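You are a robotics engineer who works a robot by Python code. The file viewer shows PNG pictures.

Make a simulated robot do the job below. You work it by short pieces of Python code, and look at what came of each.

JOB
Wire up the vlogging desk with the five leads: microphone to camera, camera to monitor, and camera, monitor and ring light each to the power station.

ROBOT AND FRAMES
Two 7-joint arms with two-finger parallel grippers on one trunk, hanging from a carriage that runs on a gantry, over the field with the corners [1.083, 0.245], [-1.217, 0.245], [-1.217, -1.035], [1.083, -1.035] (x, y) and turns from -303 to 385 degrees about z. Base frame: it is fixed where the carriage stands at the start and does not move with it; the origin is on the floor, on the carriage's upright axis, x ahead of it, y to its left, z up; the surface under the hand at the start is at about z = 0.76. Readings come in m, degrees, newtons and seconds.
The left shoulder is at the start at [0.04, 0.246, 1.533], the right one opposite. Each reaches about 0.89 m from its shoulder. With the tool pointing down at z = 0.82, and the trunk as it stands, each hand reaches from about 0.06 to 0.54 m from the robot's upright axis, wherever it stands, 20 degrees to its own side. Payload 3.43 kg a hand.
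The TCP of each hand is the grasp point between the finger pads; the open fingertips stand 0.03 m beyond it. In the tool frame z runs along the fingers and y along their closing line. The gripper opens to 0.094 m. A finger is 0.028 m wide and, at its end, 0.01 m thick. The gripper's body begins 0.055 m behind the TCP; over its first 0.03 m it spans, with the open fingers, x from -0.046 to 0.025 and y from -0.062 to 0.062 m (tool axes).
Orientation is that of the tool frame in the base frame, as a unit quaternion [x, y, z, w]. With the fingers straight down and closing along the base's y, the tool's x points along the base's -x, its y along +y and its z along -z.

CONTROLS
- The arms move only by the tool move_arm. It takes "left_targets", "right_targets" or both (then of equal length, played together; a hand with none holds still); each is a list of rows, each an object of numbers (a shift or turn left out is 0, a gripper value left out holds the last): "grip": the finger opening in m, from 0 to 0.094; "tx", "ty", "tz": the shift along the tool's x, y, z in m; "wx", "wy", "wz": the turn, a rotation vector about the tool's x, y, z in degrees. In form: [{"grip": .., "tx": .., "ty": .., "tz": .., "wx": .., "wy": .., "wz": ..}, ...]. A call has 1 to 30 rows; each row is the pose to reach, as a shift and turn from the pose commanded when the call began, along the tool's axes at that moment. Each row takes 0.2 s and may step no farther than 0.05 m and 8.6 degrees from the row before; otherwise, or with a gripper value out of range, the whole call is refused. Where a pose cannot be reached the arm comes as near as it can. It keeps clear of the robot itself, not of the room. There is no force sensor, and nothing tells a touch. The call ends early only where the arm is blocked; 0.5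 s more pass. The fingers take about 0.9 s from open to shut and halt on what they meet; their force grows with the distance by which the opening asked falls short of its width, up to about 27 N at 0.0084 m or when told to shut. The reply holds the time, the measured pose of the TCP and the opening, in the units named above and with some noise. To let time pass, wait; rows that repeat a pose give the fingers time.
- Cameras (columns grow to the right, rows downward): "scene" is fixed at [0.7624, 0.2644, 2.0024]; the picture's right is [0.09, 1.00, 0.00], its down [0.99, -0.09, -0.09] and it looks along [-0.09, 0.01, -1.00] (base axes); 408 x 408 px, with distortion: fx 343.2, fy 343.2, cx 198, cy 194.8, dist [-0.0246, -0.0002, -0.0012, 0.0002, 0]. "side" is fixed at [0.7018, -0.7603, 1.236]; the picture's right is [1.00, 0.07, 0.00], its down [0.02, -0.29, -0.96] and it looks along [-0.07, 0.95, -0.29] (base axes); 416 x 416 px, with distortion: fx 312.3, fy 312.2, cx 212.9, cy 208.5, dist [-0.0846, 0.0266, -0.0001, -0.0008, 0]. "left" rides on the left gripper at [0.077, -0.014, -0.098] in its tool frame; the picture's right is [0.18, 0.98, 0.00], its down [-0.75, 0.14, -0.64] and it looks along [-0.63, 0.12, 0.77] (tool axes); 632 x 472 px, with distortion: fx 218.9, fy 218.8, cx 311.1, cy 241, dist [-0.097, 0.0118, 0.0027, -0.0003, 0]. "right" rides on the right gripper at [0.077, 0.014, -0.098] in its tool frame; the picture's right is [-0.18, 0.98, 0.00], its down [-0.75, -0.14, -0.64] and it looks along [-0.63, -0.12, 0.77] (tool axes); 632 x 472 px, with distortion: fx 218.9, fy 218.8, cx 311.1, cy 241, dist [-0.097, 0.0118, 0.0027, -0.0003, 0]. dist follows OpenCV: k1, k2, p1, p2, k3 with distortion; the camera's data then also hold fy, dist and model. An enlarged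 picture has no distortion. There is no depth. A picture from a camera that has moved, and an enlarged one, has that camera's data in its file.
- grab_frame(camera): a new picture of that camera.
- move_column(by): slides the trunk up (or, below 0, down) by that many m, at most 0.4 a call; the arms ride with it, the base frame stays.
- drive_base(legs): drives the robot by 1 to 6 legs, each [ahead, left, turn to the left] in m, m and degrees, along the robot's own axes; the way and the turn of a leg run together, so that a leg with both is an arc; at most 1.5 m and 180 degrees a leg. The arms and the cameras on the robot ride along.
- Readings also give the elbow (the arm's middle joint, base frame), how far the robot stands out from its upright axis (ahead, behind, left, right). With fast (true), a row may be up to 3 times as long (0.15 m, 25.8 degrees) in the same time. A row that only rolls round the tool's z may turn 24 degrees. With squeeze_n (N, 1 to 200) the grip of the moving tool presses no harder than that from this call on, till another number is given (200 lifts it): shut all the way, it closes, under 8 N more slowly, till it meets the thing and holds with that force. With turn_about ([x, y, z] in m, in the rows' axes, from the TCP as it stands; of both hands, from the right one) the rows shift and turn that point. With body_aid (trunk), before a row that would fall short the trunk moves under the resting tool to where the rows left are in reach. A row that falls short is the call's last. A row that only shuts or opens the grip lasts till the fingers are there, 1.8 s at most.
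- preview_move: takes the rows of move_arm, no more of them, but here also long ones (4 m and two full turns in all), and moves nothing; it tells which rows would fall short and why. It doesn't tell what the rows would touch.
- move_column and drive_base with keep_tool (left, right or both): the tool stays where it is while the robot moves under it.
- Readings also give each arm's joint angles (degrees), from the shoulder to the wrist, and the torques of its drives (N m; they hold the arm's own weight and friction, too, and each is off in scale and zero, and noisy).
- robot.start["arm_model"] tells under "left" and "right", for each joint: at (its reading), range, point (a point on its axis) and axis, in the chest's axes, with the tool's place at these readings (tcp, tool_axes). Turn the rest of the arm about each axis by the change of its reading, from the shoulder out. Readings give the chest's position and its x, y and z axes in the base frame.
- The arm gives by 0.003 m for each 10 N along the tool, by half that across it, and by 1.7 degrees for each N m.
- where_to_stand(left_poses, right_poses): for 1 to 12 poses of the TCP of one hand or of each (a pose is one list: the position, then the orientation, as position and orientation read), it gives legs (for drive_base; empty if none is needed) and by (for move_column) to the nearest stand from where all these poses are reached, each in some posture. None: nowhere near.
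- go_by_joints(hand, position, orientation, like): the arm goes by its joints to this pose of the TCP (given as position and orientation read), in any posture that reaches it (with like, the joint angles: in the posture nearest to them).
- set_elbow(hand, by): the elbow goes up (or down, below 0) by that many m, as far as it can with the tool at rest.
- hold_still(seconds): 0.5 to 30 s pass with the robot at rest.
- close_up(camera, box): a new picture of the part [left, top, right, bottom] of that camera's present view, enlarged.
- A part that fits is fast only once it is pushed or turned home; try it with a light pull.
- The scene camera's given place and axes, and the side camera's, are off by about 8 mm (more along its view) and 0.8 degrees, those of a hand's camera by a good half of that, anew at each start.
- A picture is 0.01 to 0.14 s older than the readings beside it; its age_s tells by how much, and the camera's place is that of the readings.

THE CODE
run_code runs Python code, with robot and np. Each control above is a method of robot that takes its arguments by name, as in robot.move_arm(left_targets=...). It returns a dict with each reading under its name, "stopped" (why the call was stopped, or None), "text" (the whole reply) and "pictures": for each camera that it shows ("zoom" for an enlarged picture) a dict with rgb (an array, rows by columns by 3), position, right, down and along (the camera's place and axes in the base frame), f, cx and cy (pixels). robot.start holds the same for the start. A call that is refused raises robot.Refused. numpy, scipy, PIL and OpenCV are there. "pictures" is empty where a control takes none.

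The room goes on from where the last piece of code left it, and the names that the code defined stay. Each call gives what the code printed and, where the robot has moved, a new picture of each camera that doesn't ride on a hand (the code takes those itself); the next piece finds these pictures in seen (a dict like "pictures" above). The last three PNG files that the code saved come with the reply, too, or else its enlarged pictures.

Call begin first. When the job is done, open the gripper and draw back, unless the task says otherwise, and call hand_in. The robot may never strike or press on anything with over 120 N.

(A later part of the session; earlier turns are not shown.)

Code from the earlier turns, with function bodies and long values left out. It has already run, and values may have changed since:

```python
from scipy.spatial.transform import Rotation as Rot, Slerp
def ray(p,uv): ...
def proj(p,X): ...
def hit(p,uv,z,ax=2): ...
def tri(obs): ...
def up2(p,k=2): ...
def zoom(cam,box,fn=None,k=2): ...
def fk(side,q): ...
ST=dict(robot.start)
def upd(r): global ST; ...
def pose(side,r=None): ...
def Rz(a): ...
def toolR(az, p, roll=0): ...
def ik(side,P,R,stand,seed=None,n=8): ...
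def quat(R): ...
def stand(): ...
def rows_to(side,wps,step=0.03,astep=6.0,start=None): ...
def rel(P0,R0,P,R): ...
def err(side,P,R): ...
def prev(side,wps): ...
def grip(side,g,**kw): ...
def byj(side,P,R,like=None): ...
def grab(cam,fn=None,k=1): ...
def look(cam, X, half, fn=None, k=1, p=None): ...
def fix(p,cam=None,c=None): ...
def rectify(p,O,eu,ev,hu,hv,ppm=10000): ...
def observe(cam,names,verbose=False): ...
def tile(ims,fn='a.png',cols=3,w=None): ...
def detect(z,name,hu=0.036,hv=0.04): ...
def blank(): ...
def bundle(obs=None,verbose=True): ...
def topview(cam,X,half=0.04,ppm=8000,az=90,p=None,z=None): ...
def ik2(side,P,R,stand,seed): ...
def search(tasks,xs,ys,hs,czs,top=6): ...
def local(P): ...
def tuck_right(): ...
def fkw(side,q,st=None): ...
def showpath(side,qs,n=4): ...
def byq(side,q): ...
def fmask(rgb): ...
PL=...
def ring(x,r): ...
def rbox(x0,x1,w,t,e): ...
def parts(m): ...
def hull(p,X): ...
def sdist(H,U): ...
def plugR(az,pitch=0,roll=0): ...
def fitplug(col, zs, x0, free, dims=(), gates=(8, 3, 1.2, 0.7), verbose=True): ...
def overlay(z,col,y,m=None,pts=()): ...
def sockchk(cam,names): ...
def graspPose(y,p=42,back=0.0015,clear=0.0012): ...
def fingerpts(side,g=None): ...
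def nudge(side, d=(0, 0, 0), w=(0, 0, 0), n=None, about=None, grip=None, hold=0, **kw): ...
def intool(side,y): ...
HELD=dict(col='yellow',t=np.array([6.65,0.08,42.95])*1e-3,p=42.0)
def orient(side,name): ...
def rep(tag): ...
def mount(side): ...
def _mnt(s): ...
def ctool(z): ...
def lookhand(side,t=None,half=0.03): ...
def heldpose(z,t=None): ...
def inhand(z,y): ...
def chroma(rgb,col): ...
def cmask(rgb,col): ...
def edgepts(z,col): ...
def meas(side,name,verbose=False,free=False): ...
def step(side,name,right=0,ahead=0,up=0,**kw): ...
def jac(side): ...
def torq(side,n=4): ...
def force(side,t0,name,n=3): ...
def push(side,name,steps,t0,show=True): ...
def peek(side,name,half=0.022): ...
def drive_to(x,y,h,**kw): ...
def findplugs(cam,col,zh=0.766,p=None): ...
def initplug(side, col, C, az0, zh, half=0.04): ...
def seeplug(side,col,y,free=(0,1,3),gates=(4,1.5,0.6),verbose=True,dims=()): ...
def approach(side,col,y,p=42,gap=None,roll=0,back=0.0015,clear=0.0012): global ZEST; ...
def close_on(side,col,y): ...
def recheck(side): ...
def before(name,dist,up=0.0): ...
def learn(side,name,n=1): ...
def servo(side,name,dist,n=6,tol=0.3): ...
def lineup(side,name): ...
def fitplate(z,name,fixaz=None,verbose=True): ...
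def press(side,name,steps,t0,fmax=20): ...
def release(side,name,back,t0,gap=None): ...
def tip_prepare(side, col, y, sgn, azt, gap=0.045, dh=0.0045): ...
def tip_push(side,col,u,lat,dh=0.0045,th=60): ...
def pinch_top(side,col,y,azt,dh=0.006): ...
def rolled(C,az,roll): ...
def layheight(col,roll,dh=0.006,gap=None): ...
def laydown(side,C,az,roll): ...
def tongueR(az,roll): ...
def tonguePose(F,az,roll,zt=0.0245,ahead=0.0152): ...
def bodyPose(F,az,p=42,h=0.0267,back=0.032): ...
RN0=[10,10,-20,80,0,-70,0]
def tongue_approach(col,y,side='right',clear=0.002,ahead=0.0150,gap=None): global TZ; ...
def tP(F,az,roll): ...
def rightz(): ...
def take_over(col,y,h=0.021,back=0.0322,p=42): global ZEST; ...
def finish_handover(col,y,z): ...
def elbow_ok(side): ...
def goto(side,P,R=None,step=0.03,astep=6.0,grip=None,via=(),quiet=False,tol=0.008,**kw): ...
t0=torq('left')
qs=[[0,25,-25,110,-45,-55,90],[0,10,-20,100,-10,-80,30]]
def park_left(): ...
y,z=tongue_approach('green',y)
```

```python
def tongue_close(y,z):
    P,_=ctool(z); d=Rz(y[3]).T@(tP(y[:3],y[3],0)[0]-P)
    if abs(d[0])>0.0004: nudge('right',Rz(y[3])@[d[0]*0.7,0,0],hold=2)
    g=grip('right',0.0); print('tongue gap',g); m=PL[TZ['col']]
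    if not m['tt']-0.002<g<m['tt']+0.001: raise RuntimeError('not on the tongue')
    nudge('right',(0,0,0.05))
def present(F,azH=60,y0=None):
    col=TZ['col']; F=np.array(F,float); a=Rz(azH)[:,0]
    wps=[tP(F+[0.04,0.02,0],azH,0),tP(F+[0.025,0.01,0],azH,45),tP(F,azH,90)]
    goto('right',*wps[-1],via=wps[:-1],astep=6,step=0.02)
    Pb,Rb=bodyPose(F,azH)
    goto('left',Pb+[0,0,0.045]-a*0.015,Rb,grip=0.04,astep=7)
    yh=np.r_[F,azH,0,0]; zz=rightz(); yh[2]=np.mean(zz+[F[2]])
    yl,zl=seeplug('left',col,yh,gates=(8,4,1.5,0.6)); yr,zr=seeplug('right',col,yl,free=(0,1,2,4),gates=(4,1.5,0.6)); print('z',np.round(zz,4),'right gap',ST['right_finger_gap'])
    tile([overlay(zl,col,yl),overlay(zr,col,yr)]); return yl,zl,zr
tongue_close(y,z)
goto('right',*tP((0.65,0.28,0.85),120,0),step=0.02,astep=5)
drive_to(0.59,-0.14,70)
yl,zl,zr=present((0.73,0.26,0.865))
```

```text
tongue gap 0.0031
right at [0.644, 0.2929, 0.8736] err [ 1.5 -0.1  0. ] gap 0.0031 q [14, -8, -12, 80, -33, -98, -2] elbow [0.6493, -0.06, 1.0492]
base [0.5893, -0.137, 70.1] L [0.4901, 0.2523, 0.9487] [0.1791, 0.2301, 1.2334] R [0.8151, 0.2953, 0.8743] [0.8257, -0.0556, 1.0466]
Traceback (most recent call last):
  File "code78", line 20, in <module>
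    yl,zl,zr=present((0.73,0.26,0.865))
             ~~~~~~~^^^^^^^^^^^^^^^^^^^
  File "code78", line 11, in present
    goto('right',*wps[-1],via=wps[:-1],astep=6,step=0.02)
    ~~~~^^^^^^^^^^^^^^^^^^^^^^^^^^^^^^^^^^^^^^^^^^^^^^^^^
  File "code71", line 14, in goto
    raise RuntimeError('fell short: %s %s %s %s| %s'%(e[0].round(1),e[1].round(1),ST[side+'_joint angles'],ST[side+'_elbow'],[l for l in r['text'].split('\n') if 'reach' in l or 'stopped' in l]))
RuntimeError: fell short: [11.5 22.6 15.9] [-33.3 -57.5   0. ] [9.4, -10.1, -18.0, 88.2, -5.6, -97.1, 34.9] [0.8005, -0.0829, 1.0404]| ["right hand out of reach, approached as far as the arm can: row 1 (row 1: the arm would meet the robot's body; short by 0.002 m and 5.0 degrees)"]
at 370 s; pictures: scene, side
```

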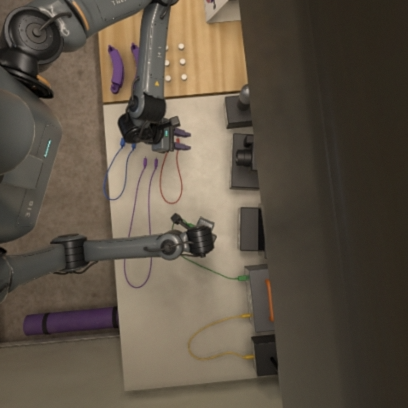

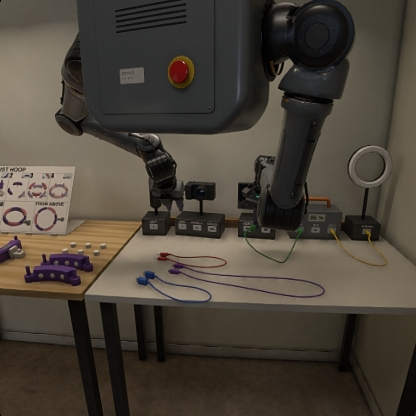

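```python
upd(robot.set_elbow(hand='right',by=0.03)); print(ST['right_elbow'],ST['right_joint angles'])
def present(F,azH=60,first=0):
    col=TZ['col']; F=np.array(F,float); a=Rz(azH)[:,0]
    wps=[tP(F+[0.04,0.02,0],azH,0),tP(F+[0.025,0.01,0],azH,45),tP(F,azH,90)][first:]
    if wps: goto('right',*wps[-1],via=wps[:-1],astep=6,step=0.02)
    Pb,Rb=bodyPose(F,azH)
    goto('left',Pb+[0,0,0.045]-a*0.015,Rb,grip=0.04,astep=7)
    yh=np.r_[F,azH,0,0]; zz=rightz(); yh[2]=np.mean(zz+[F[2]])
    yl,zl=seeplug('left',col,yh,gates=(8,4,1.5,0.6)); yr,zr=seeplug('right',col,yl,free=(0,1,2,4),gates=(4,1.5,0.6)); print('z',np.round(zz,4),'right gap',ST['right_finger_gap'])
    tile([overlay(zl,col,yl),overlay(zr,col,yr)]); return yl,zl,zr
yl,zl,zr=present((0.73,0.26,0.865),first=1)
```

```text
[0.8176, -0.0393, 1.0569] [19.1, -8.0, -36.6, 77.9, 72.4, -100.1, -24.4]
Traceback (most recent call last):
  File "code79", line 12, in <module>
    yl,zl,zr=present((0.73,0.26,0.865),first=1)
             ~~~~~~~^^^^^^^^^^^^^^^^^^^^^^^^^^^
  File "code79", line 6, in present
    if wps: goto('right',*wps[-1],via=wps[:-1],astep=6,step=0.02)
            ~~~~^^^^^^^^^^^^^^^^^^^^^^^^^^^^^^^^^^^^^^^^^^^^^^^^^
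  File "code71", line 14, in goto
    raise RuntimeError('fell short: %s %s %s %s| %s'%(e[0].round(1),e[1].round(1),ST[side+'_joint angles'],ST[side+'_elbow'],[l for l in r['text'].split('\n') if 'reach' in l or 'stopped' in l]))
RuntimeError: fell short: [11.4 22.7 15.9] [-32.5 -56.1  -0.2] [17.7, -9.2, -33.9, 79.0, 72.0, -98.7, -26.0] [0.8095, -0.043, 1.0584]| ["right hand out of reach, approached as far as the arm can: row 1 (row 1: the arm would meet the robot's body; short by 0.001 m and 4.0 degrees)"]
at 373 s; pictures: scene, side
```

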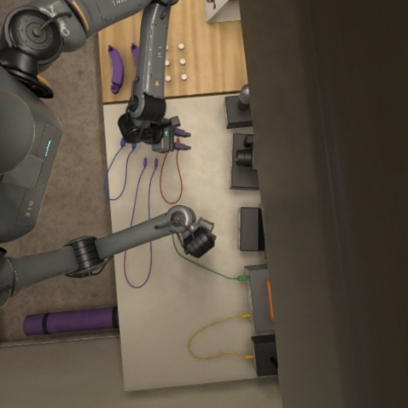

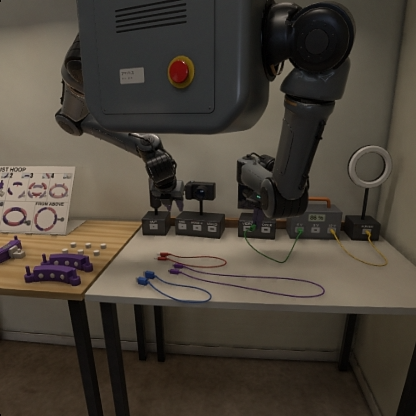

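```python
upd(robot.set_elbow(hand='right',by=-0.015)); print(ST['right_elbow'],ST['right_joint angles'],ST['right_position'])
F=np.array([0.73,0.26,0.865])
def prev(side,wps):
    P0,R0=pose(side); ps=rows_to(side,wps,0.04,8)
    if len(ps)>30: ps=rows_to(side,wps,0.08,14)
    r=robot.preview_move(**{side+'_targets':[rel(P0,R0,*c) for c in ps][:30]}); print('preview:',r['text'][:300]); return 'every row is in reach' in r['text']
wps=[tP((0.77,0.30,0.80),60,0),tP((0.76,0.29,0.81),60,30),tP((0.745,0.27,0.84),60,60),tP(F,60,90)]
prev('right',wps)
```

```text
[0.806, -0.0658, 1.0469] [12.8, -8.7, -29.0, 85.1, 45.3, -97.3, -4.5] [0.7785, 0.2885, 0.8876]
preview: right hand would fall short: row 3 (row 3: the arm would meet the robot's body; short by 0.004 m and 7.0 degrees; another posture of the arm reaches the last pose; with body_aid the robot looks for a place from which the rows are in reach)
at 374 s; pictures: scene, side
```

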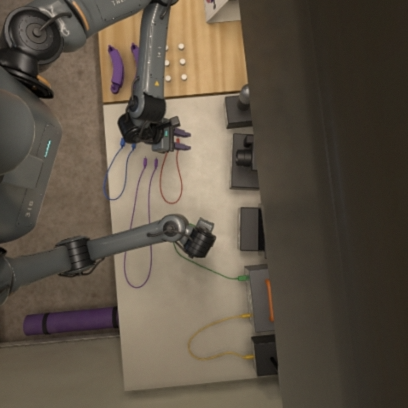

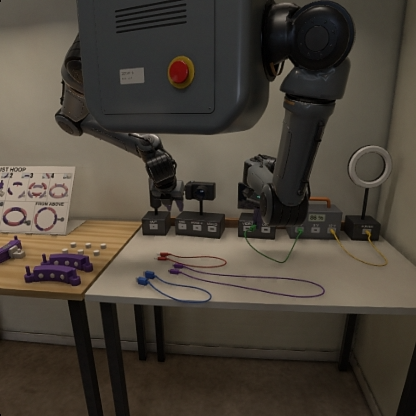

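```python
def tP2(F,az,roll,pitch):
    R=Rot.from_rotvec(-Rz(az)[:,1]*pitch,degrees=True).as_matrix()@tongueR(az,roll)
    return np.array(F,float)-R@[TZ['ahead'],0,TZ['zt']],R
def rollpath(F,az): F=np.array(F); return [tP2(F+[0.04,0.02,-0.01],az+15,0,30),tP2(F+[0.03,0.015,-0.005],az+5,40,30),tP2(F+[0.01,0.005,0],az,75,12),tP2(F,az,90,0)]
print(tP2(F,60,90,0)[0],tP(F,60,90)[0])
upd(robot.set_elbow(hand='right',by=-0.006)); print(ST['right_elbow'],ST['right_joint angles'])
wps=rollpath(F,60)
if prev('right',wps):
    goto('right',*wps[-1],via=wps[:-1],astep=6,step=0.02); yl,zl,zr=present(F,first=3)
```

```text
[0.7579 0.2612 0.865 ] [0.7579 0.2612 0.865 ]
[0.806, -0.0658, 1.0469] [12.8, -8.7, -29.0, 85.1, 45.4, -97.2, -4.6]
preview: every row is in reach
right at [0.7581, 0.2617, 0.8638] err [ 0.2  0.5 -1.2] gap 0.0031 q [16, 9, -15, 47, -75, 21, 66] elbow [0.9221, -0.0834, 1.0515]
left at [0.7061, 0.2184, 0.9375] err [-0.4 -0.9  0.8] gap 0.04 q [51, 26, -97, 117, -40, -80, -50] elbow [0.3402, 0.2562, 1.1656]
green fit [0.7289 0.2583 0.8644] [60.4  0.   0. ] {} rms 0.176 [304]
green fit [0.7285 0.2564 0.8645] [60.4  0.8  0. ] {} rms 0.086 [381]
z [0.8644 0.8636] right gap 0.0031
at 384 s; pictures: scene, side, a.png
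```

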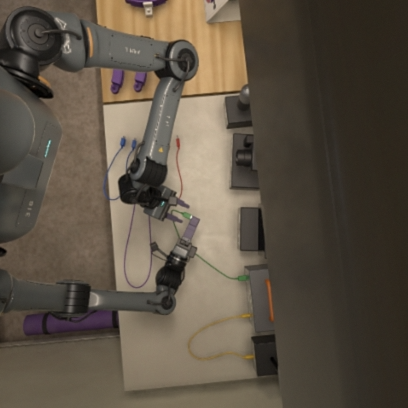

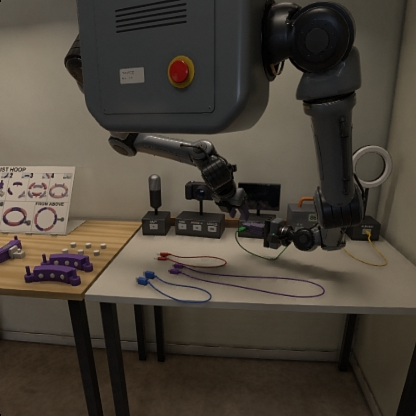

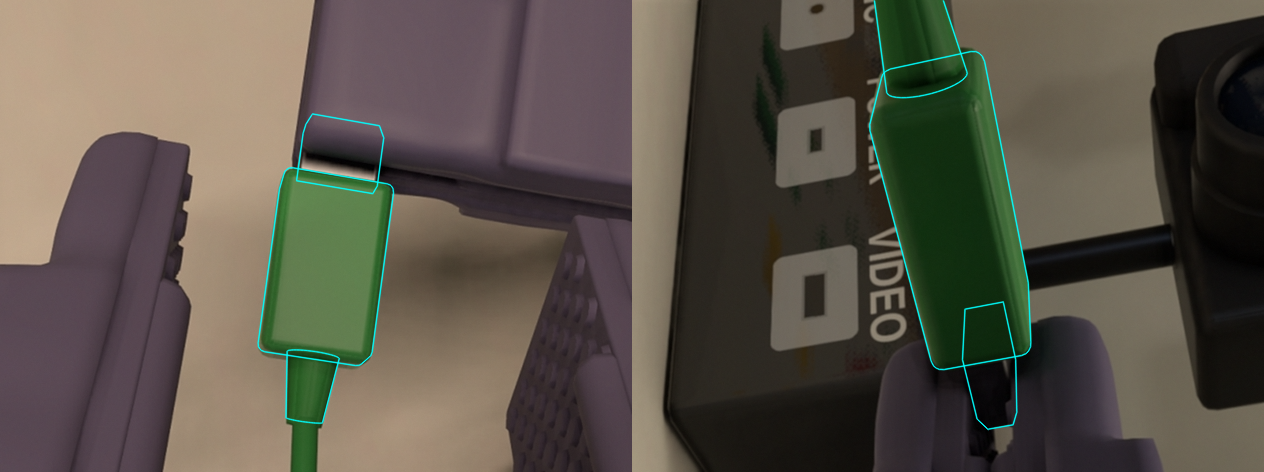

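```python
def park_right():
    x,y,h,cz=stand()
    wps=[tP2((x+0.25,y+0.36,0.87),60,60,20),tP2((x+0.30,y+0.32,0.87),70,20,30),tP2((x+0.34,y+0.26,0.87),70,0,20)]
    if not prev('right',wps): raise RuntimeError('park path')
    goto('right',*wps[-1],via=wps[:-1],astep=7,grip=0.04)
y,z,zr=take_over('green',yl)
y2,z,zr=finish_handover('green',y,z)
import shutil; shutil.copy('a.png','b.png')
park_right()
goto('left',(0.81,0.31,0.86),toolR(83.4,42),step=0.02,astep=5)
lineup('left','mPOW')
```

```text
green fit [0.7289 0.2583 0.8644] [60.4  0.   0. ] {} rms 0.177 [305]
from tool (ahead,left,up) [ 33.19   0.9  -21.65] tcp z 0.8855 sd 0.0005 az diff 0.5
left gap 0.0163
right gap 0.0204
green fit [0.7272 0.2586 0.8648] [60.3  0.   0.2] {} rms 0.123 [215]
held [ 33.1    0.42 -21.19] 0.0162
preview: every row is in reach
right at [0.9325, 0.1292, 0.8976] err [-0.3  1.3  0.3] gap 0.0405 q [0, 36, -21, 118, -76, -65, 110] elbow [1.0251, -0.2237, 1.085]
left at [0.81, 0.3098, 0.8598] err [ 0.  -0.2 -0.2] gap 0.0162 q [48, 2, -91, 72, -34, -76, -46] elbow [0.4735, 0.2149, 1.1394]
mPOW plate [0.8189 0.4179 0.8027] az 83.5 n 88 med 0.004
mPOW plate [0.8189 0.4167 0.802 ] az 83.7 n 88 med 0.008
held now [ 33.14   0.37 -21.19] gap 0.0162
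 rel [ 1.01 34.45 -0.  ] world [0.8188 0.4167 0.802 ] plug [83.9  0.1  0.1]
 rel [ 0.81 18.07  0.19] world [0.8195 0.418  0.8029] plug [83.7  0.1  0.1]
 rel [ 0.81 18.07  0.19] world [0.8195 0.418  0.8029] plug [83.7  0.1  0.1]
 rel [-0.43 12.67  0.29] world [0.8209 0.4164 0.8022] plug [83.7  0.1  0. ]
 rel [-0.19 12.13 -0.38] world [0.8188 0.4173 0.8026] plug [83.6 -0.   0.1]
at 405 s; pictures: scene, side, b.png, a.png
```

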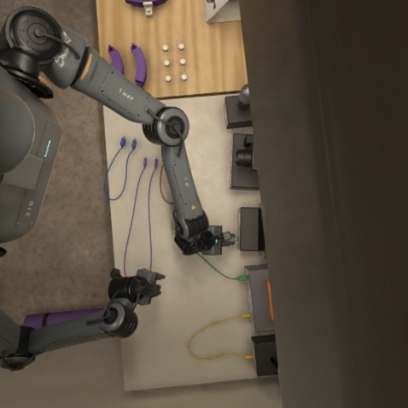

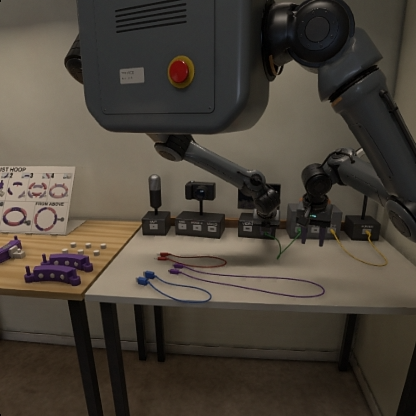

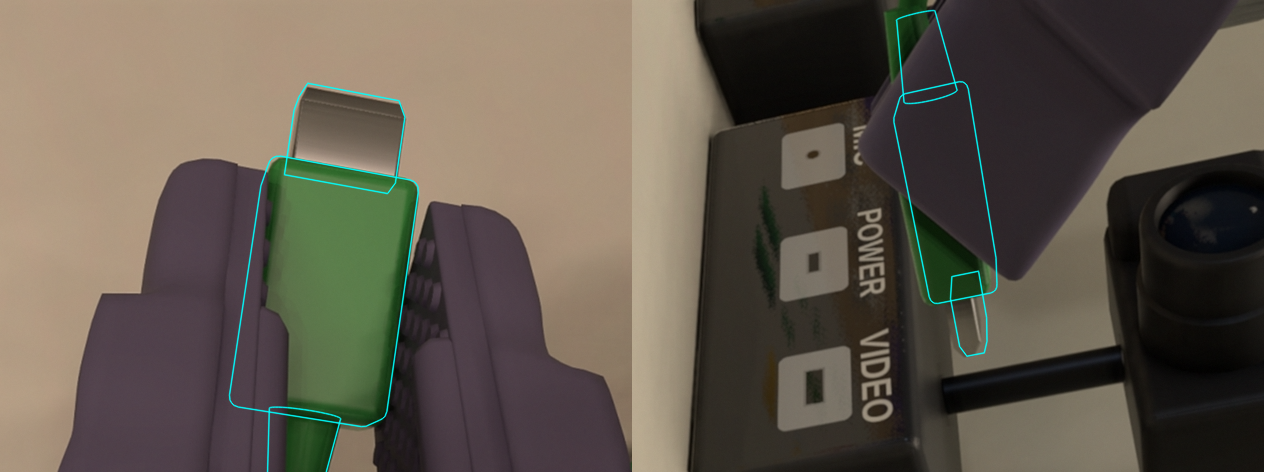

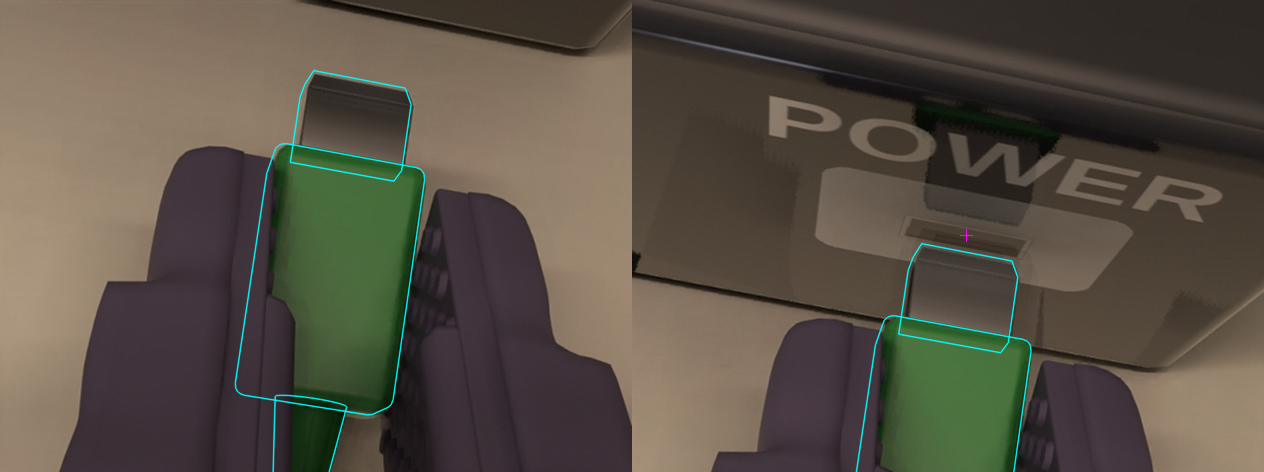

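```python
HELD['t'][1]=0.0
d,z,x,y=servo('left','mPOW',11.5,n=3); t0=torq('left')
d,z,x,y=push('left','mPOW',[3,2,2.5],t0)
```

```text
rel [-0.6  12.14 -0.39] world [0.8188 0.4173 0.8026] plug [83.6 -0.   0.1]
 rel [-0.53 12.08 -0.29] world [0.8188 0.4173 0.8026] plug [83.6 -0.   0.2]
 rel [-0.49 11.45  0.31] world [0.8186 0.4178 0.8018] plug [83.7  0.   0.1]
push 3 rel [-0.52  9.17 -0.18] socket [0.8199 0.4185 0.8022] F right,ahead,up [-0.1  1.2 -2.8]
mPOW plate [0.8163 0.4172 0.8011] az 83.6 n 23 med 0.111
push 2 rel [-1.97  5.79 -1.87] socket [0.8163 0.4172 0.8011] F right,ahead,up [ 0.2  2.4 -0.9]
push 2.5 rel [-0.38  7.1  -0.2 ] socket [0.8199 0.4185 0.8028] F right,ahead,up [ 1.5  5.3 -2. ]
at 414 s; pictures: scene, side, a.png
```

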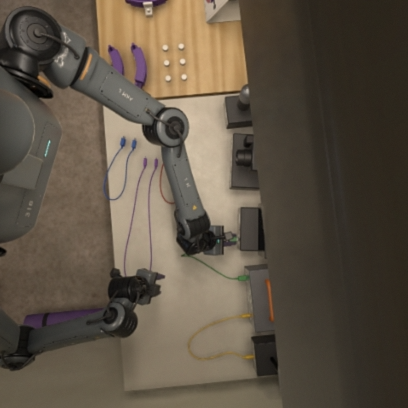

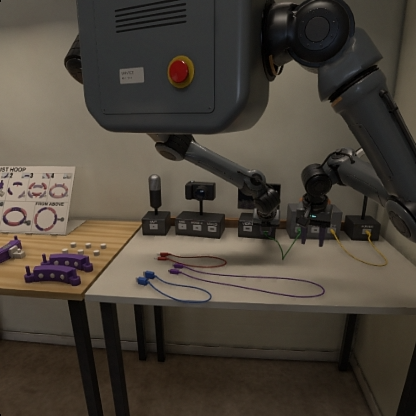

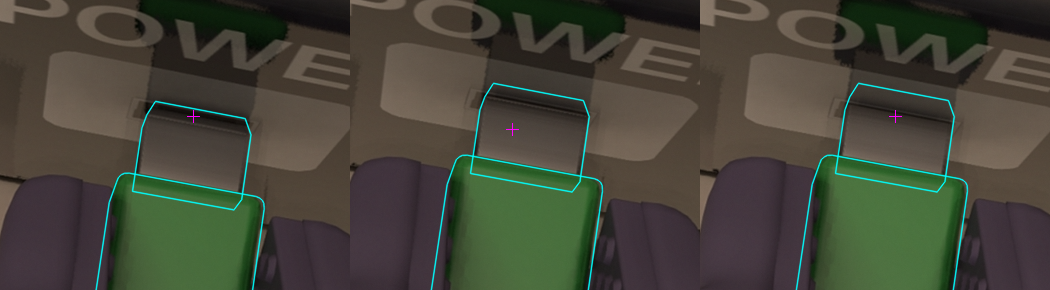

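```python
step('left','mPOW',-0.4,0,0); press('left','mPOW',[3,3,3,2.5],t0,fmax=16)
```

```text
3 F [ 2.4  7.3 -2.5] rel [-0.5  4.6 -1.1] [83.6 -0.1  0.2]
3 F [ 3.6 11.5 -5. ] rel [-0.9  4.2 -0.8] [83.7 -0.3  0.3]
3 F [ 2.9 10.3 -4.5] rel [-0.1 -0.1 -0.4] [83.7 -0.3  0.3]
2.5 F [ 4.8 14.4 -8.3] rel [-0.1 -0.2 -0.4] [83.7 -0.3  0.4]
at 421 s; pictures: scene, side, a.png
```

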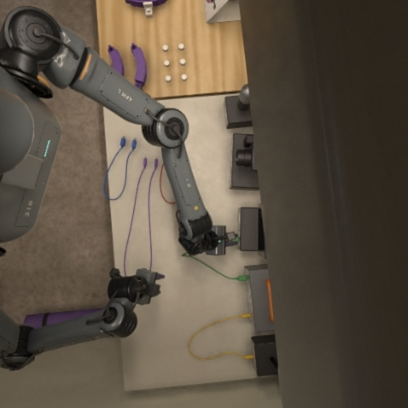

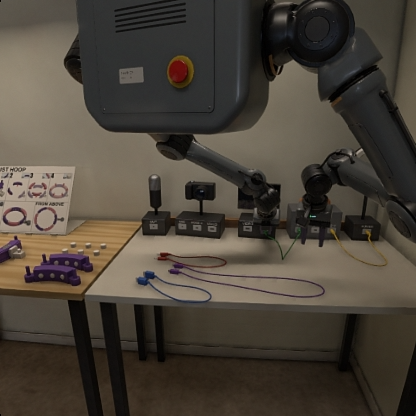

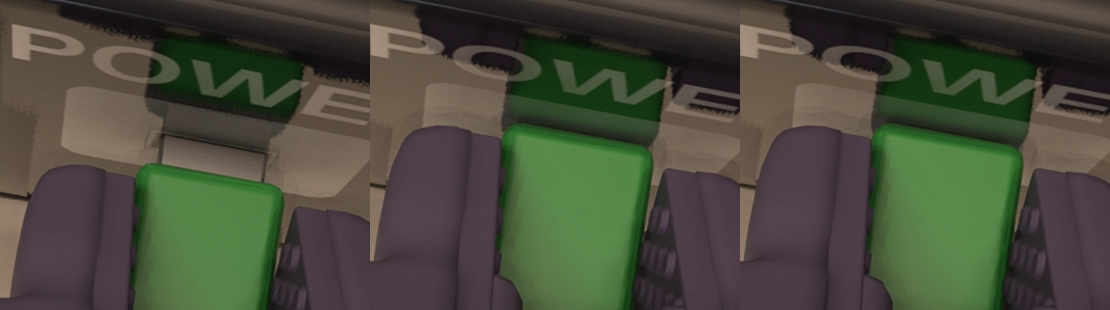

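```python
release('left','mPOW',7.5,t0)
goto('left',(0.74,0.33,0.93),toolR(85,42),quiet=True)
shutil.copy('a.png','b.png')
drive_to(0.60,-0.32,75)
print(ik2('left',(0.475,0.235,0.793),toolR(184,42),stand(),[20,22,-54,65,25,-92,-69]))
wps=[((0.60,0.20,0.90),toolR(130,42)),((0.50,0.22,0.85),toolR(184,42))]
if prev('left',wps): goto('left',*wps[-1],via=wps[:-1],grip=0.05,astep=7)
zoom('side',[215,200,325,310],'a.png',1)
```

```text
eased [ 1.3  3.  -3.4]
pull [-0.2 -2.1 -1.8] [-1.8  0.2 -0.5]
gap 0.031
base [0.5957, -0.3155, 75.1] L [0.7062, 0.1619, 0.9314] [0.3683, 0.025, 1.1203] R [0.9139, -0.0237, 0.8977] [1.0417, -0.3648, 1.085]
(array([  33.,    7.,  -44.,   45.,    1., -100.,  -43.]), 0.0, array([ 0.4 , -0.01,  1.09]), 15)
preview: every row is in reach
STOPPED: stopped in row 12 (left hand): the arm was blocked (arm near the robot's body); the commanded pose is now the measured one
Traceback (most recent call last):
  File "code85", line 8, in <module>
    if prev('left',wps): goto('left',*wps[-1],via=wps[:-1],grip=0.05,astep=7)
                         ~~~~^^^^^^^^^^^^^^^^^^^^^^^^^^^^^^^^^^^^^^^^^^^^^^^^
  File "code71", line 14, in goto
    raise RuntimeError('fell short: %s %s %s %s| %s'%(e[0].round(1),e[1].round(1),ST[side+'_joint angles'],ST[side+'_elbow'],[l for l in r['text'].split('\n') if 'reach' in l or 'stopped' in l]))
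RuntimeError: fell short: [19.1 -5.1 10. ] [ -0.1  -0.1 -11.1] [28.0, 10.6, -44.8, 72.5, -28.3, -110.8, -33.4] [0.3763, -0.0341, 1.0765]| ["stopped in row 12 (left hand): the arm was blocked (arm near the robot's body); the commanded pose is now the measured one"]
at 434 s; pictures: scene, side, a.png, b.png
```

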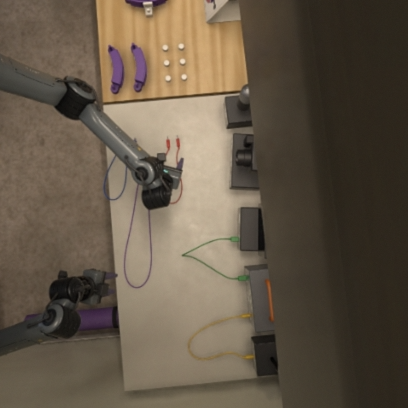

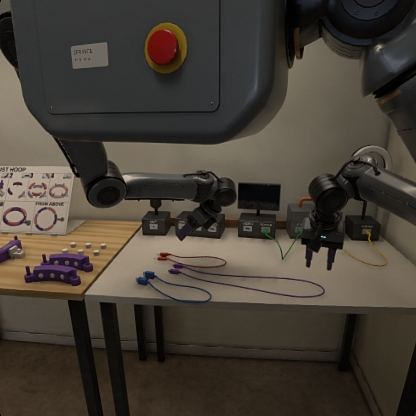

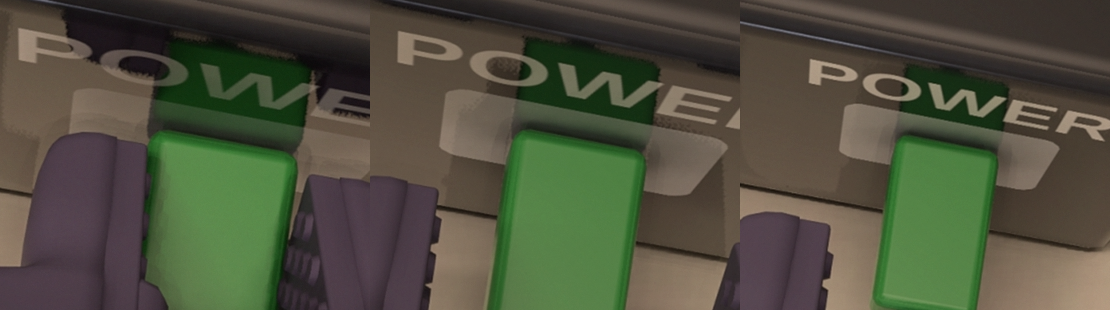

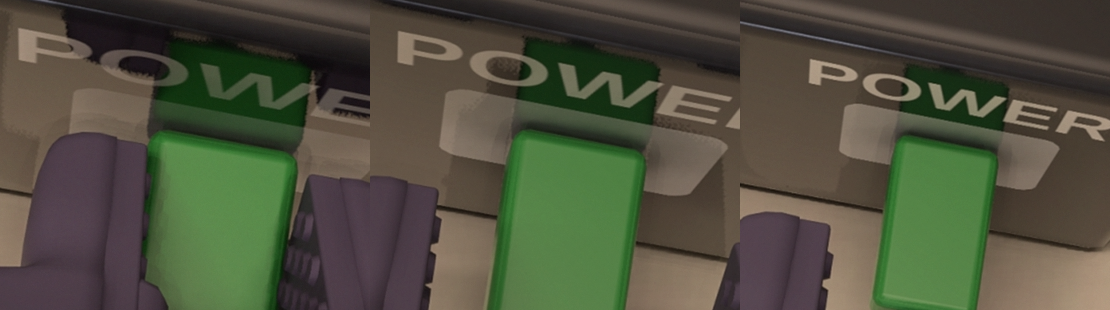

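```python
drive_to(0.70,-0.30,80,keep_tool='left'); print(ST['left_joint angles'])
goto('left',(0.50,0.225,0.84),toolR(182,42),grip=0.05,astep=4)
y=initplug('left','red',(0.455,0.236),184,0.7655,0.028); print(y)
y,z=seeplug('left','red',y,gates=(8,4,1.5,0.6))
y_,m=fitplug('red',[z],y,[0,1,3],dims=('L','w','rb','rb2'),gates=(2,1,0.5))
tile([overlay(z,'red',y_,m)])
```

```text
base [0.7013, -0.3006, 80.0] L [0.5438, 0.21, 0.8723] [0.3995, -0.0608, 1.0702] R [0.992, 0.0187, 0.8984] [1.1461, -0.312, 1.0817]
[22.1, 19.5, -41.9, 83.3, -31.9, -108.5, -36.2]
left at [0.5016, 0.2271, 0.8401] err [1.6 2.1 0.1] gap 0.0494 q [25, 15, -35, 67, -23, -108, -31] elbow [0.4212, -0.0429, 1.0753]
[  0.44     0.2364   0.7655 182.8156   0.       0.    ]
red fit [0.4376 0.2358 0.7655] [183.   0.   0.] {} rms 0.383 [282]
red fit [0.4377 0.2362 0.7655] [182.7   0.    0. ] {'L': np.float64(28.27), 'w': np.float64(11.72), 'rb': np.float64(3.91), 'rb2': np.float64(2.71)} rms 0.045 [283]
at 440 s; pictures: scene, side, a.png
```

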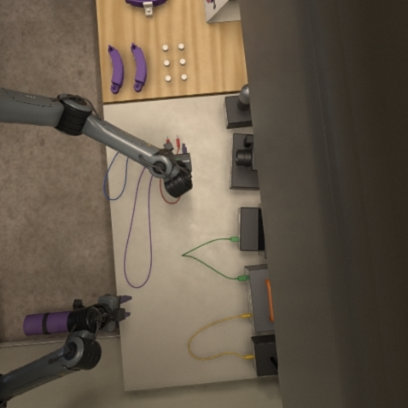

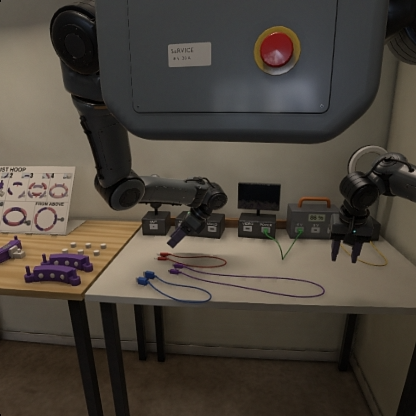

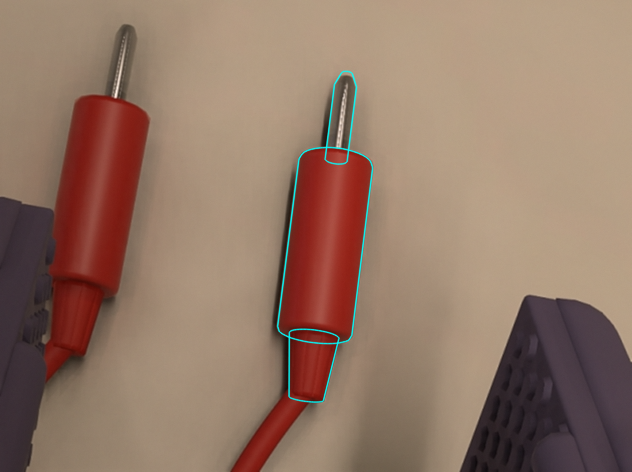

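```python
PL['red'].update(w=0.0119,t=0.0119,L=0.0282,rb=0.0039,rb2=0.0028,Lt=0.0137)
y[2]=0.766
y,z=approach('left','red',y); i1=overlay(z,'red',y)
i2=close_on('left','red',y); nudge('left',(0,0,0.04))
tile([i1,i2],'b.png',w=420)
wps=[((0.47,0.27,0.85),toolR(135,42)),((0.475,0.32,0.85),toolR(81.6,42))]
if prev('left',wps+[before('cMIC',0.0)]):
    goto('left',*wps[-1],via=wps[:-1],step=0.02,astep=5); lineup('left','cMIC')
```

```text
red fit [0.4374 0.2364 0.766 ] [182.7   0.    0. ] {} rms 0.09 [315]
plug [  0.4369   0.2354   0.766  182.6617   0.       0.    ] from tool (ahead,left,up) [ 31.48  -0.01 -27.04] tcp z 0.7929 sd 0.0005 [28.4, 16.3, -39.4, 54.9, -21.8, -97.5, -30.6]
red fit [0.437  0.2355 0.7662] [-177.1    0.     0. ] {} rms 0.083 [187]
gap 0.0106 held [ 31.61   0.01 -26.87]
preview: every row is in reach
left at [0.4752, 0.3186, 0.8503] err [ 0.2 -1.4  0.3] gap 0.0106 q [54, 52, -99, 85, -6, -33, -79] elbow [0.2538, 0.0061, 1.2277]
cMIC plate [0.4835 0.4272 0.8031] az 81.9 n 88 med 0.004
cMIC plate [0.4839 0.4278 0.8024] az 81.9 n 88 med 0.005
held now [ 31.57   0.22 -26.87] gap 0.0106
 rel [ 0.1  35.38  0.04] world [0.4836 0.4277 0.8023] plug [81.8  0.1  0.1]
 rel [-0.02 22.81 -0.69] world [0.4839 0.4271 0.8022] plug [81.8  0.1  0.1]
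 rel [ 0.08 22.85 -0.67] world [0.484  0.4271 0.8021] plug [81.8  0.1  0.1]
 rel [ 0.25 16.04  0.43] world [0.4839 0.4276 0.8024] plug [82.1  0.1 -0.4]
 rel [ 0.29 16.04  0.42] world [0.4839 0.4276 0.8024] plug [82.1  0.1 -0.4]
 rel [ 0.28 16.1  -0.57] world [0.4822 0.4273 0.8014] plug [82.   0.2 -0.3]
 rel [-0.13 15.85  0.21] world [0.4834 0.4267 0.8021] plug [82.   0.2 -0.4]
at 460 s; pictures: scene, side, b.png, a.png
```

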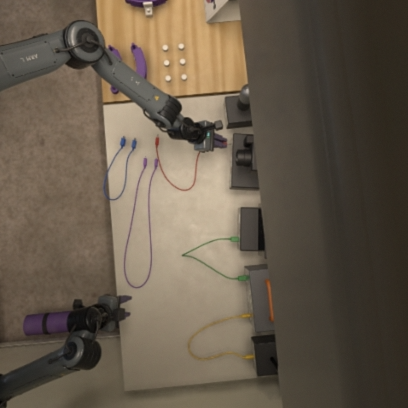

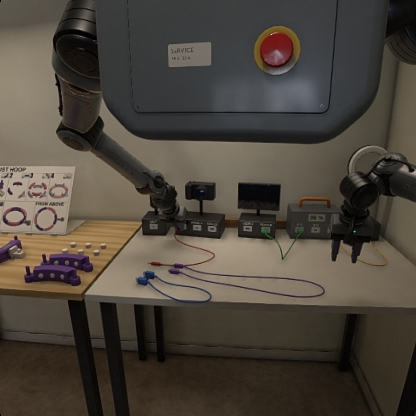

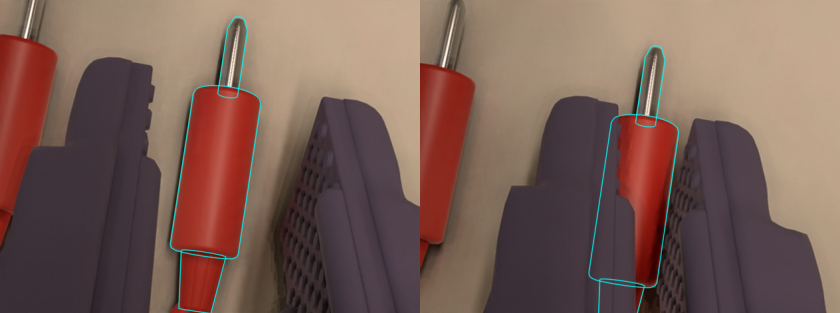

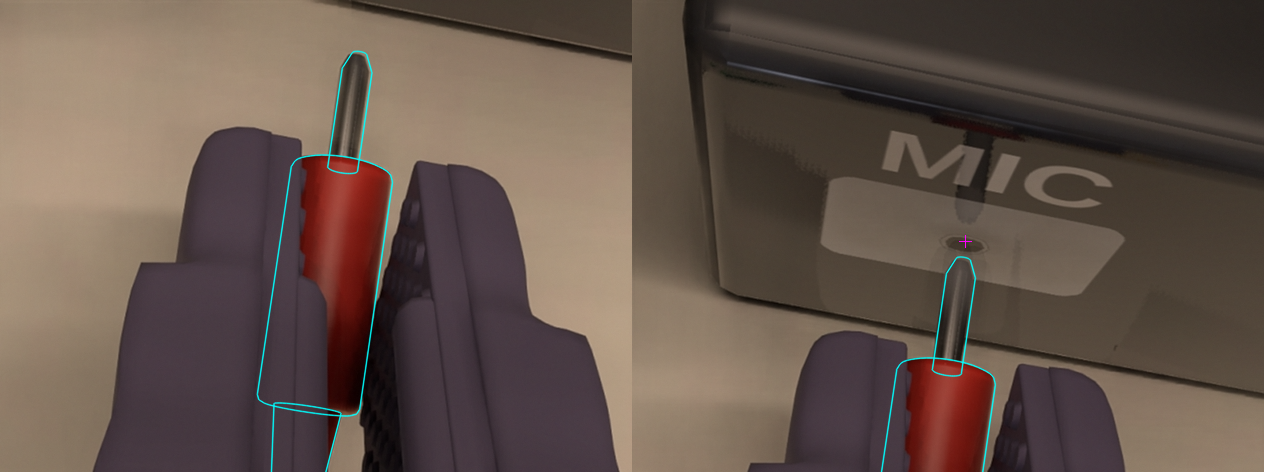

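```python
t0=torq('left'); d,z,x,y=push('left','cMIC',[3,2.5,3],t0)
```

```text
push 3 rel [-0.3  13.01 -0.46] socket [0.4843 0.4271 0.8039] F right,ahead,up [-0.2 -0.6  0.8]
push 2.5 rel [-0.26 10.86  0.16] socket [0.4833 0.4275 0.8024] F right,ahead,up [-0.2  1.2  1.7]
push 3 rel [-0.25  9.31  0.28] socket [0.483  0.4269 0.803 ] F right,ahead,up [-0.6  4.  -1.5]
at 467 s; pictures: scene, side, a.png
```

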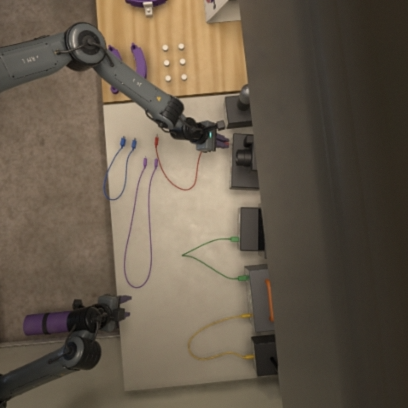

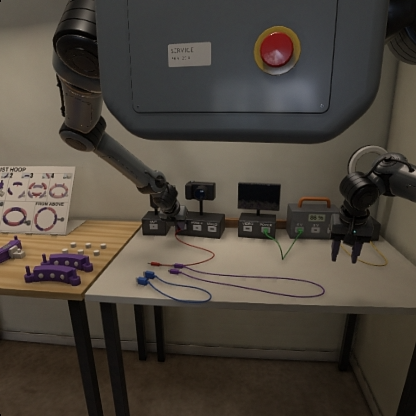

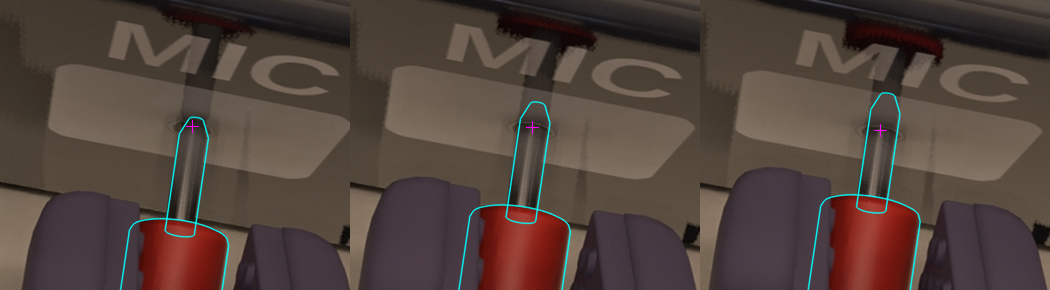

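```python
press('left','cMIC',[4,3,3,2.5,2],t0,fmax=13)
```

```text
4 F [-0.7  4.2 -1.2] rel [ 0.1  7.2 -0.3] [81.9  0.  -0.4]
3 F [-0.4  6.8 -2.3] rel [-0.1  5.3  1. ] [81.8 -0.1 -0.2]
3 F [-0.6 10.8 -2.6] rel [0.7 4.1 1.8] [81.8 -0.5 -0.3]
2.5 F [-0.7 10.2 -3.4] rel [-0.1 -0.3  1. ] [81.8 -0.4 -0.3]
2 F [-1.1 12.4 -3.4] rel [ 0.1 -0.6  1.1] [81.8 -0.6 -0.3]
at 476 s; pictures: scene, side, a.png
```

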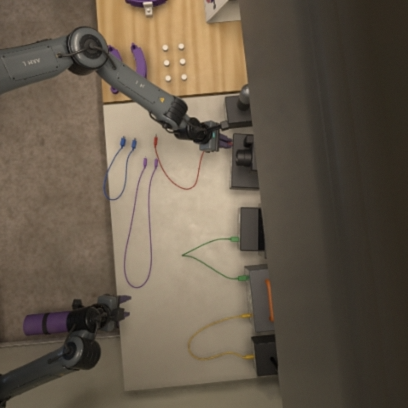

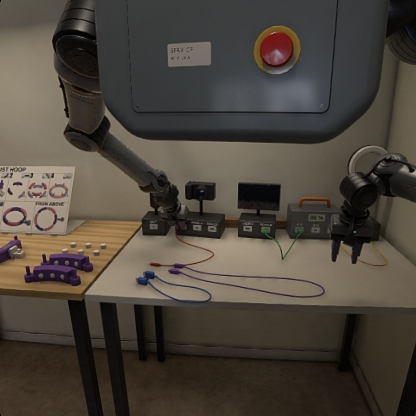

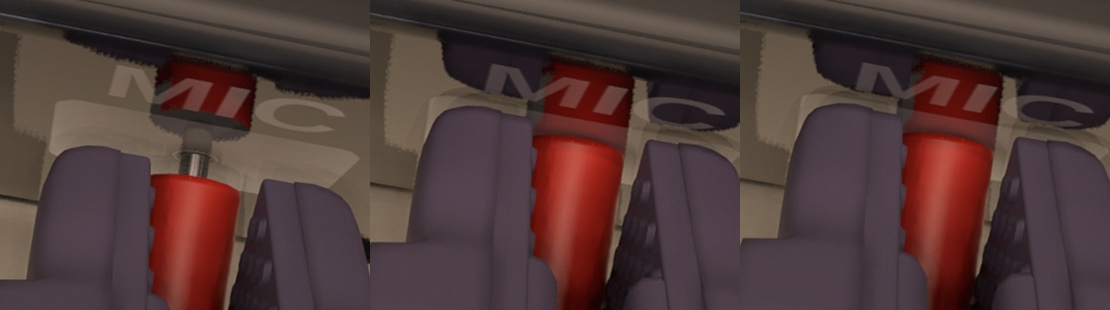

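```python
release('left','cMIC',7,t0)
goto('left',(0.47,0.31,0.90),toolR(90,42),quiet=True)
drive_to(0.68,-0.38,80)
wps=[((0.47,0.20,0.87),toolR(135,42)),((0.49,0.15,0.835),toolR(176,42))]
if prev('left',wps): goto('left',*wps[-1],via=wps[:-1],grip=0.05,astep=5)
print(findplugs('left','red')); grab('left','b.png')
```

```text
eased [0.1 0.8 1.6]
pull [ 0.5 -4.3  3.3] [ 0.3 -0.3 -0.3]
gap 0.0258
base [0.6781, -0.384, 79.9] L [0.4487, 0.2329, 0.8991] [0.2151, -0.0749, 1.2477] R [0.9703, -0.0603, 0.8975] [1.1266, -0.3928, 1.0873]
preview: every row is in reach
STOPPED: stopped in row 7 (left hand): the arm was blocked (arm near the robot's body); the commanded pose is now the measured one
Traceback (most recent call last):
  File "code90", line 6, in <module>
    if prev('left',wps): goto('left',*wps[-1],via=wps[:-1],grip=0.05,astep=5)
                         ~~~~^^^^^^^^^^^^^^^^^^^^^^^^^^^^^^^^^^^^^^^^^^^^^^^^
  File "code71", line 14, in goto
    raise RuntimeError('fell short: %s %s %s %s| %s'%(e[0].round(1),e[1].round(1),ST[side+'_joint angles'],ST[side+'_elbow'],[l for l in r['text'].split('\n') if 'reach' in l or 'stopped' in l]))
RuntimeError: fell short: [-2.9  5.2  5.8] [ 0.1 -0.3 -5. ] [26.2, 16.5, -36.3, 67.8, -41.3, -104.4, -22.8] [0.3978, -0.1189, 1.0799]| ["stopped in row 7 (left hand): the arm was blocked (arm near the robot's body); the commanded pose is now the measured one"]
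at 490 s; pictures: scene, side, a.png
```

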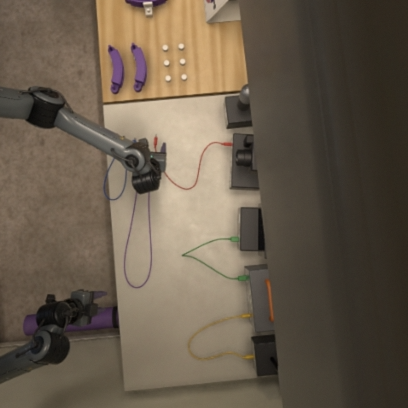

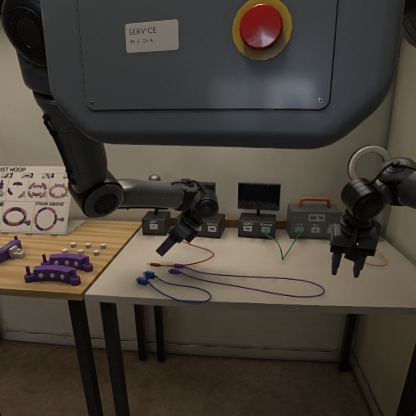

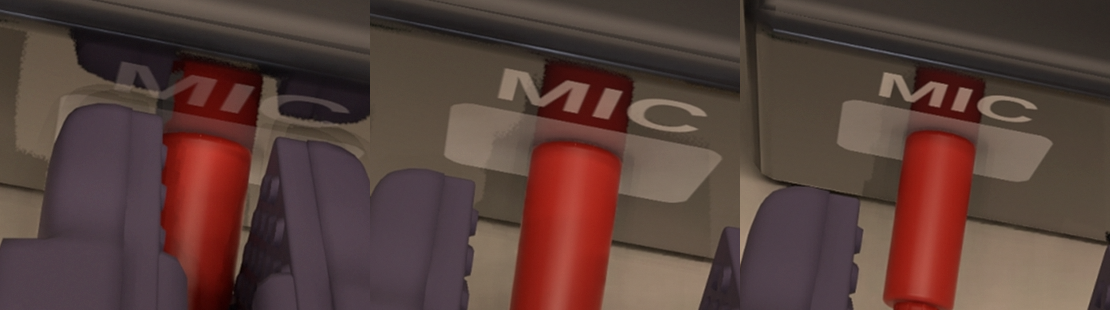

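```python
upd(robot.set_elbow(hand='left',by=0.015)); print(ST['left_joint angles'],ST['left_elbow'])
print(findplugs('left','red')); grab('left','a.png')
y=initplug('left','red',(0.44,0.155),176,0.766,0.028); print(y)
y,z=seeplug('left','red',y,gates=(8,4,1.5,0.6))
```

```text
[30.0, 20.4, -61.9, 68.6, 37.3, -104.0, -82.3] [0.3841, -0.1071, 1.0922]
[(array([0.477, 0.464, 0.766]), 6.6), (array([0.429, 0.156, 0.766]), 6.0), (array([0.457, 0.151, 0.766]), 3.0)]
[  0.4242   0.1577   0.766  170.2724   0.       0.    ]
red fit [0.4232 0.1579 0.766 ] [170.2   0.    0. ] {} rms 0.078 [285]
at 492 s; pictures: scene, side, a.png
```

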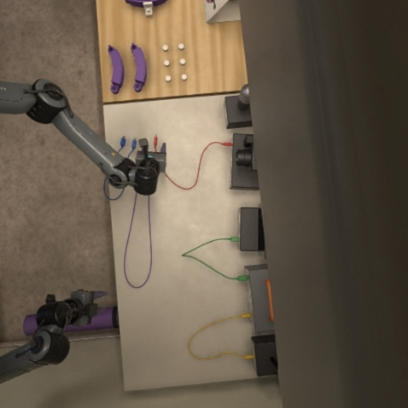

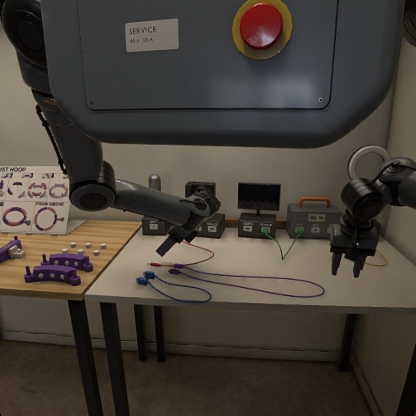

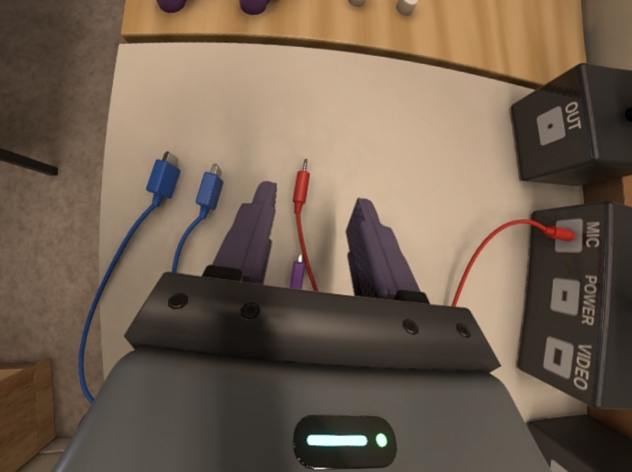

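```python
y,z=approach('left','red',y); i1=overlay(z,'red',y)
i2=close_on('left','red',y); nudge('left',(0,0.005,0.04))
tile([i1,i2],'b.png',w=420)
goto('left',(0.46,0.20,0.85),toolR(140,42),step=0.02,astep=5)
drive_to(0.60,-0.28,80)
wps=[((0.37,0.32,0.85),toolR(93,42))]
if prev('left',wps+[before('mic',0.0)]):
    goto('left',*wps[-1],step=0.02,astep=5); lineup('left','mic')
```

```text
red fit [0.424  0.1584 0.766 ] [170.1   0.    0. ] {} rms 0.089 [258]
plug [  0.4248   0.157    0.766  170.1324   0.       0.    ] from tool (ahead,left,up) [ 31.9    0.28 -27.7 ] tcp z 0.7929 sd 0.0006 [26.1, 18.1, -57.6, 60.4, 39.7, -94.0, -86.2]
red fit [0.4249 0.157  0.7665] [169.9   0.3   0.1] {} rms 0.112 [177]
gap 0.0102 held [ 31.79   0.17 -27.09]
left at [0.4608, 0.1991, 0.8488] err [ 0.8 -0.9 -1.2] gap 0.0102 q [24, 29, -57, 79, 28, -83, -99] elbow [0.328, -0.1307, 1.0919]
base [0.6041, -0.2737, 79.9] L [0.3838, 0.3027, 0.849] [0.2482, -0.0256, 1.0955] R [0.8939, 0.0427, 0.8983] [1.0496, -0.2874, 1.0886]
preview: every row is in reach
left at [0.3698, 0.3216, 0.8504] err [-0.2  1.6  0.4] gap 0.0102 q [12, 42, -40, 90, -4, -47, -112] elbow [0.1691, -0.0767, 1.1098]
mic plate [0.3675 0.4162 0.8014] az 91.1 n 88 med 0.015
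mic plate [0.3687 0.4159 0.802 ] az 90.9 n 88 med 0.012
held now [ 31.75   0.46 -27.09] gap 0.0102
 rel [-0.77 35.7  -0.77] world [0.3673 0.4161 0.8027] plug [91.3 -0.3 -0.1]
 rel [-0.87 22.97 -0.27] world [0.3671 0.4165 0.8022] plug [91.4 -0.3 -0.2]
 rel [-0.87 22.97 -0.27] world [0.3671 0.4165 0.8022] plug [91.4 -0.3 -0.2]
 rel [-0.92 16.09 -0.07] world [0.3665 0.4175 0.8014] plug [91.5 -0.4 -0.1]
 rel [ 0.18 15.98  0.3 ] world [0.3675 0.4163 0.802 ] plug [91.5 -0.4 -0.1]
at 509 s; pictures: scene, side, b.png, a.png
```

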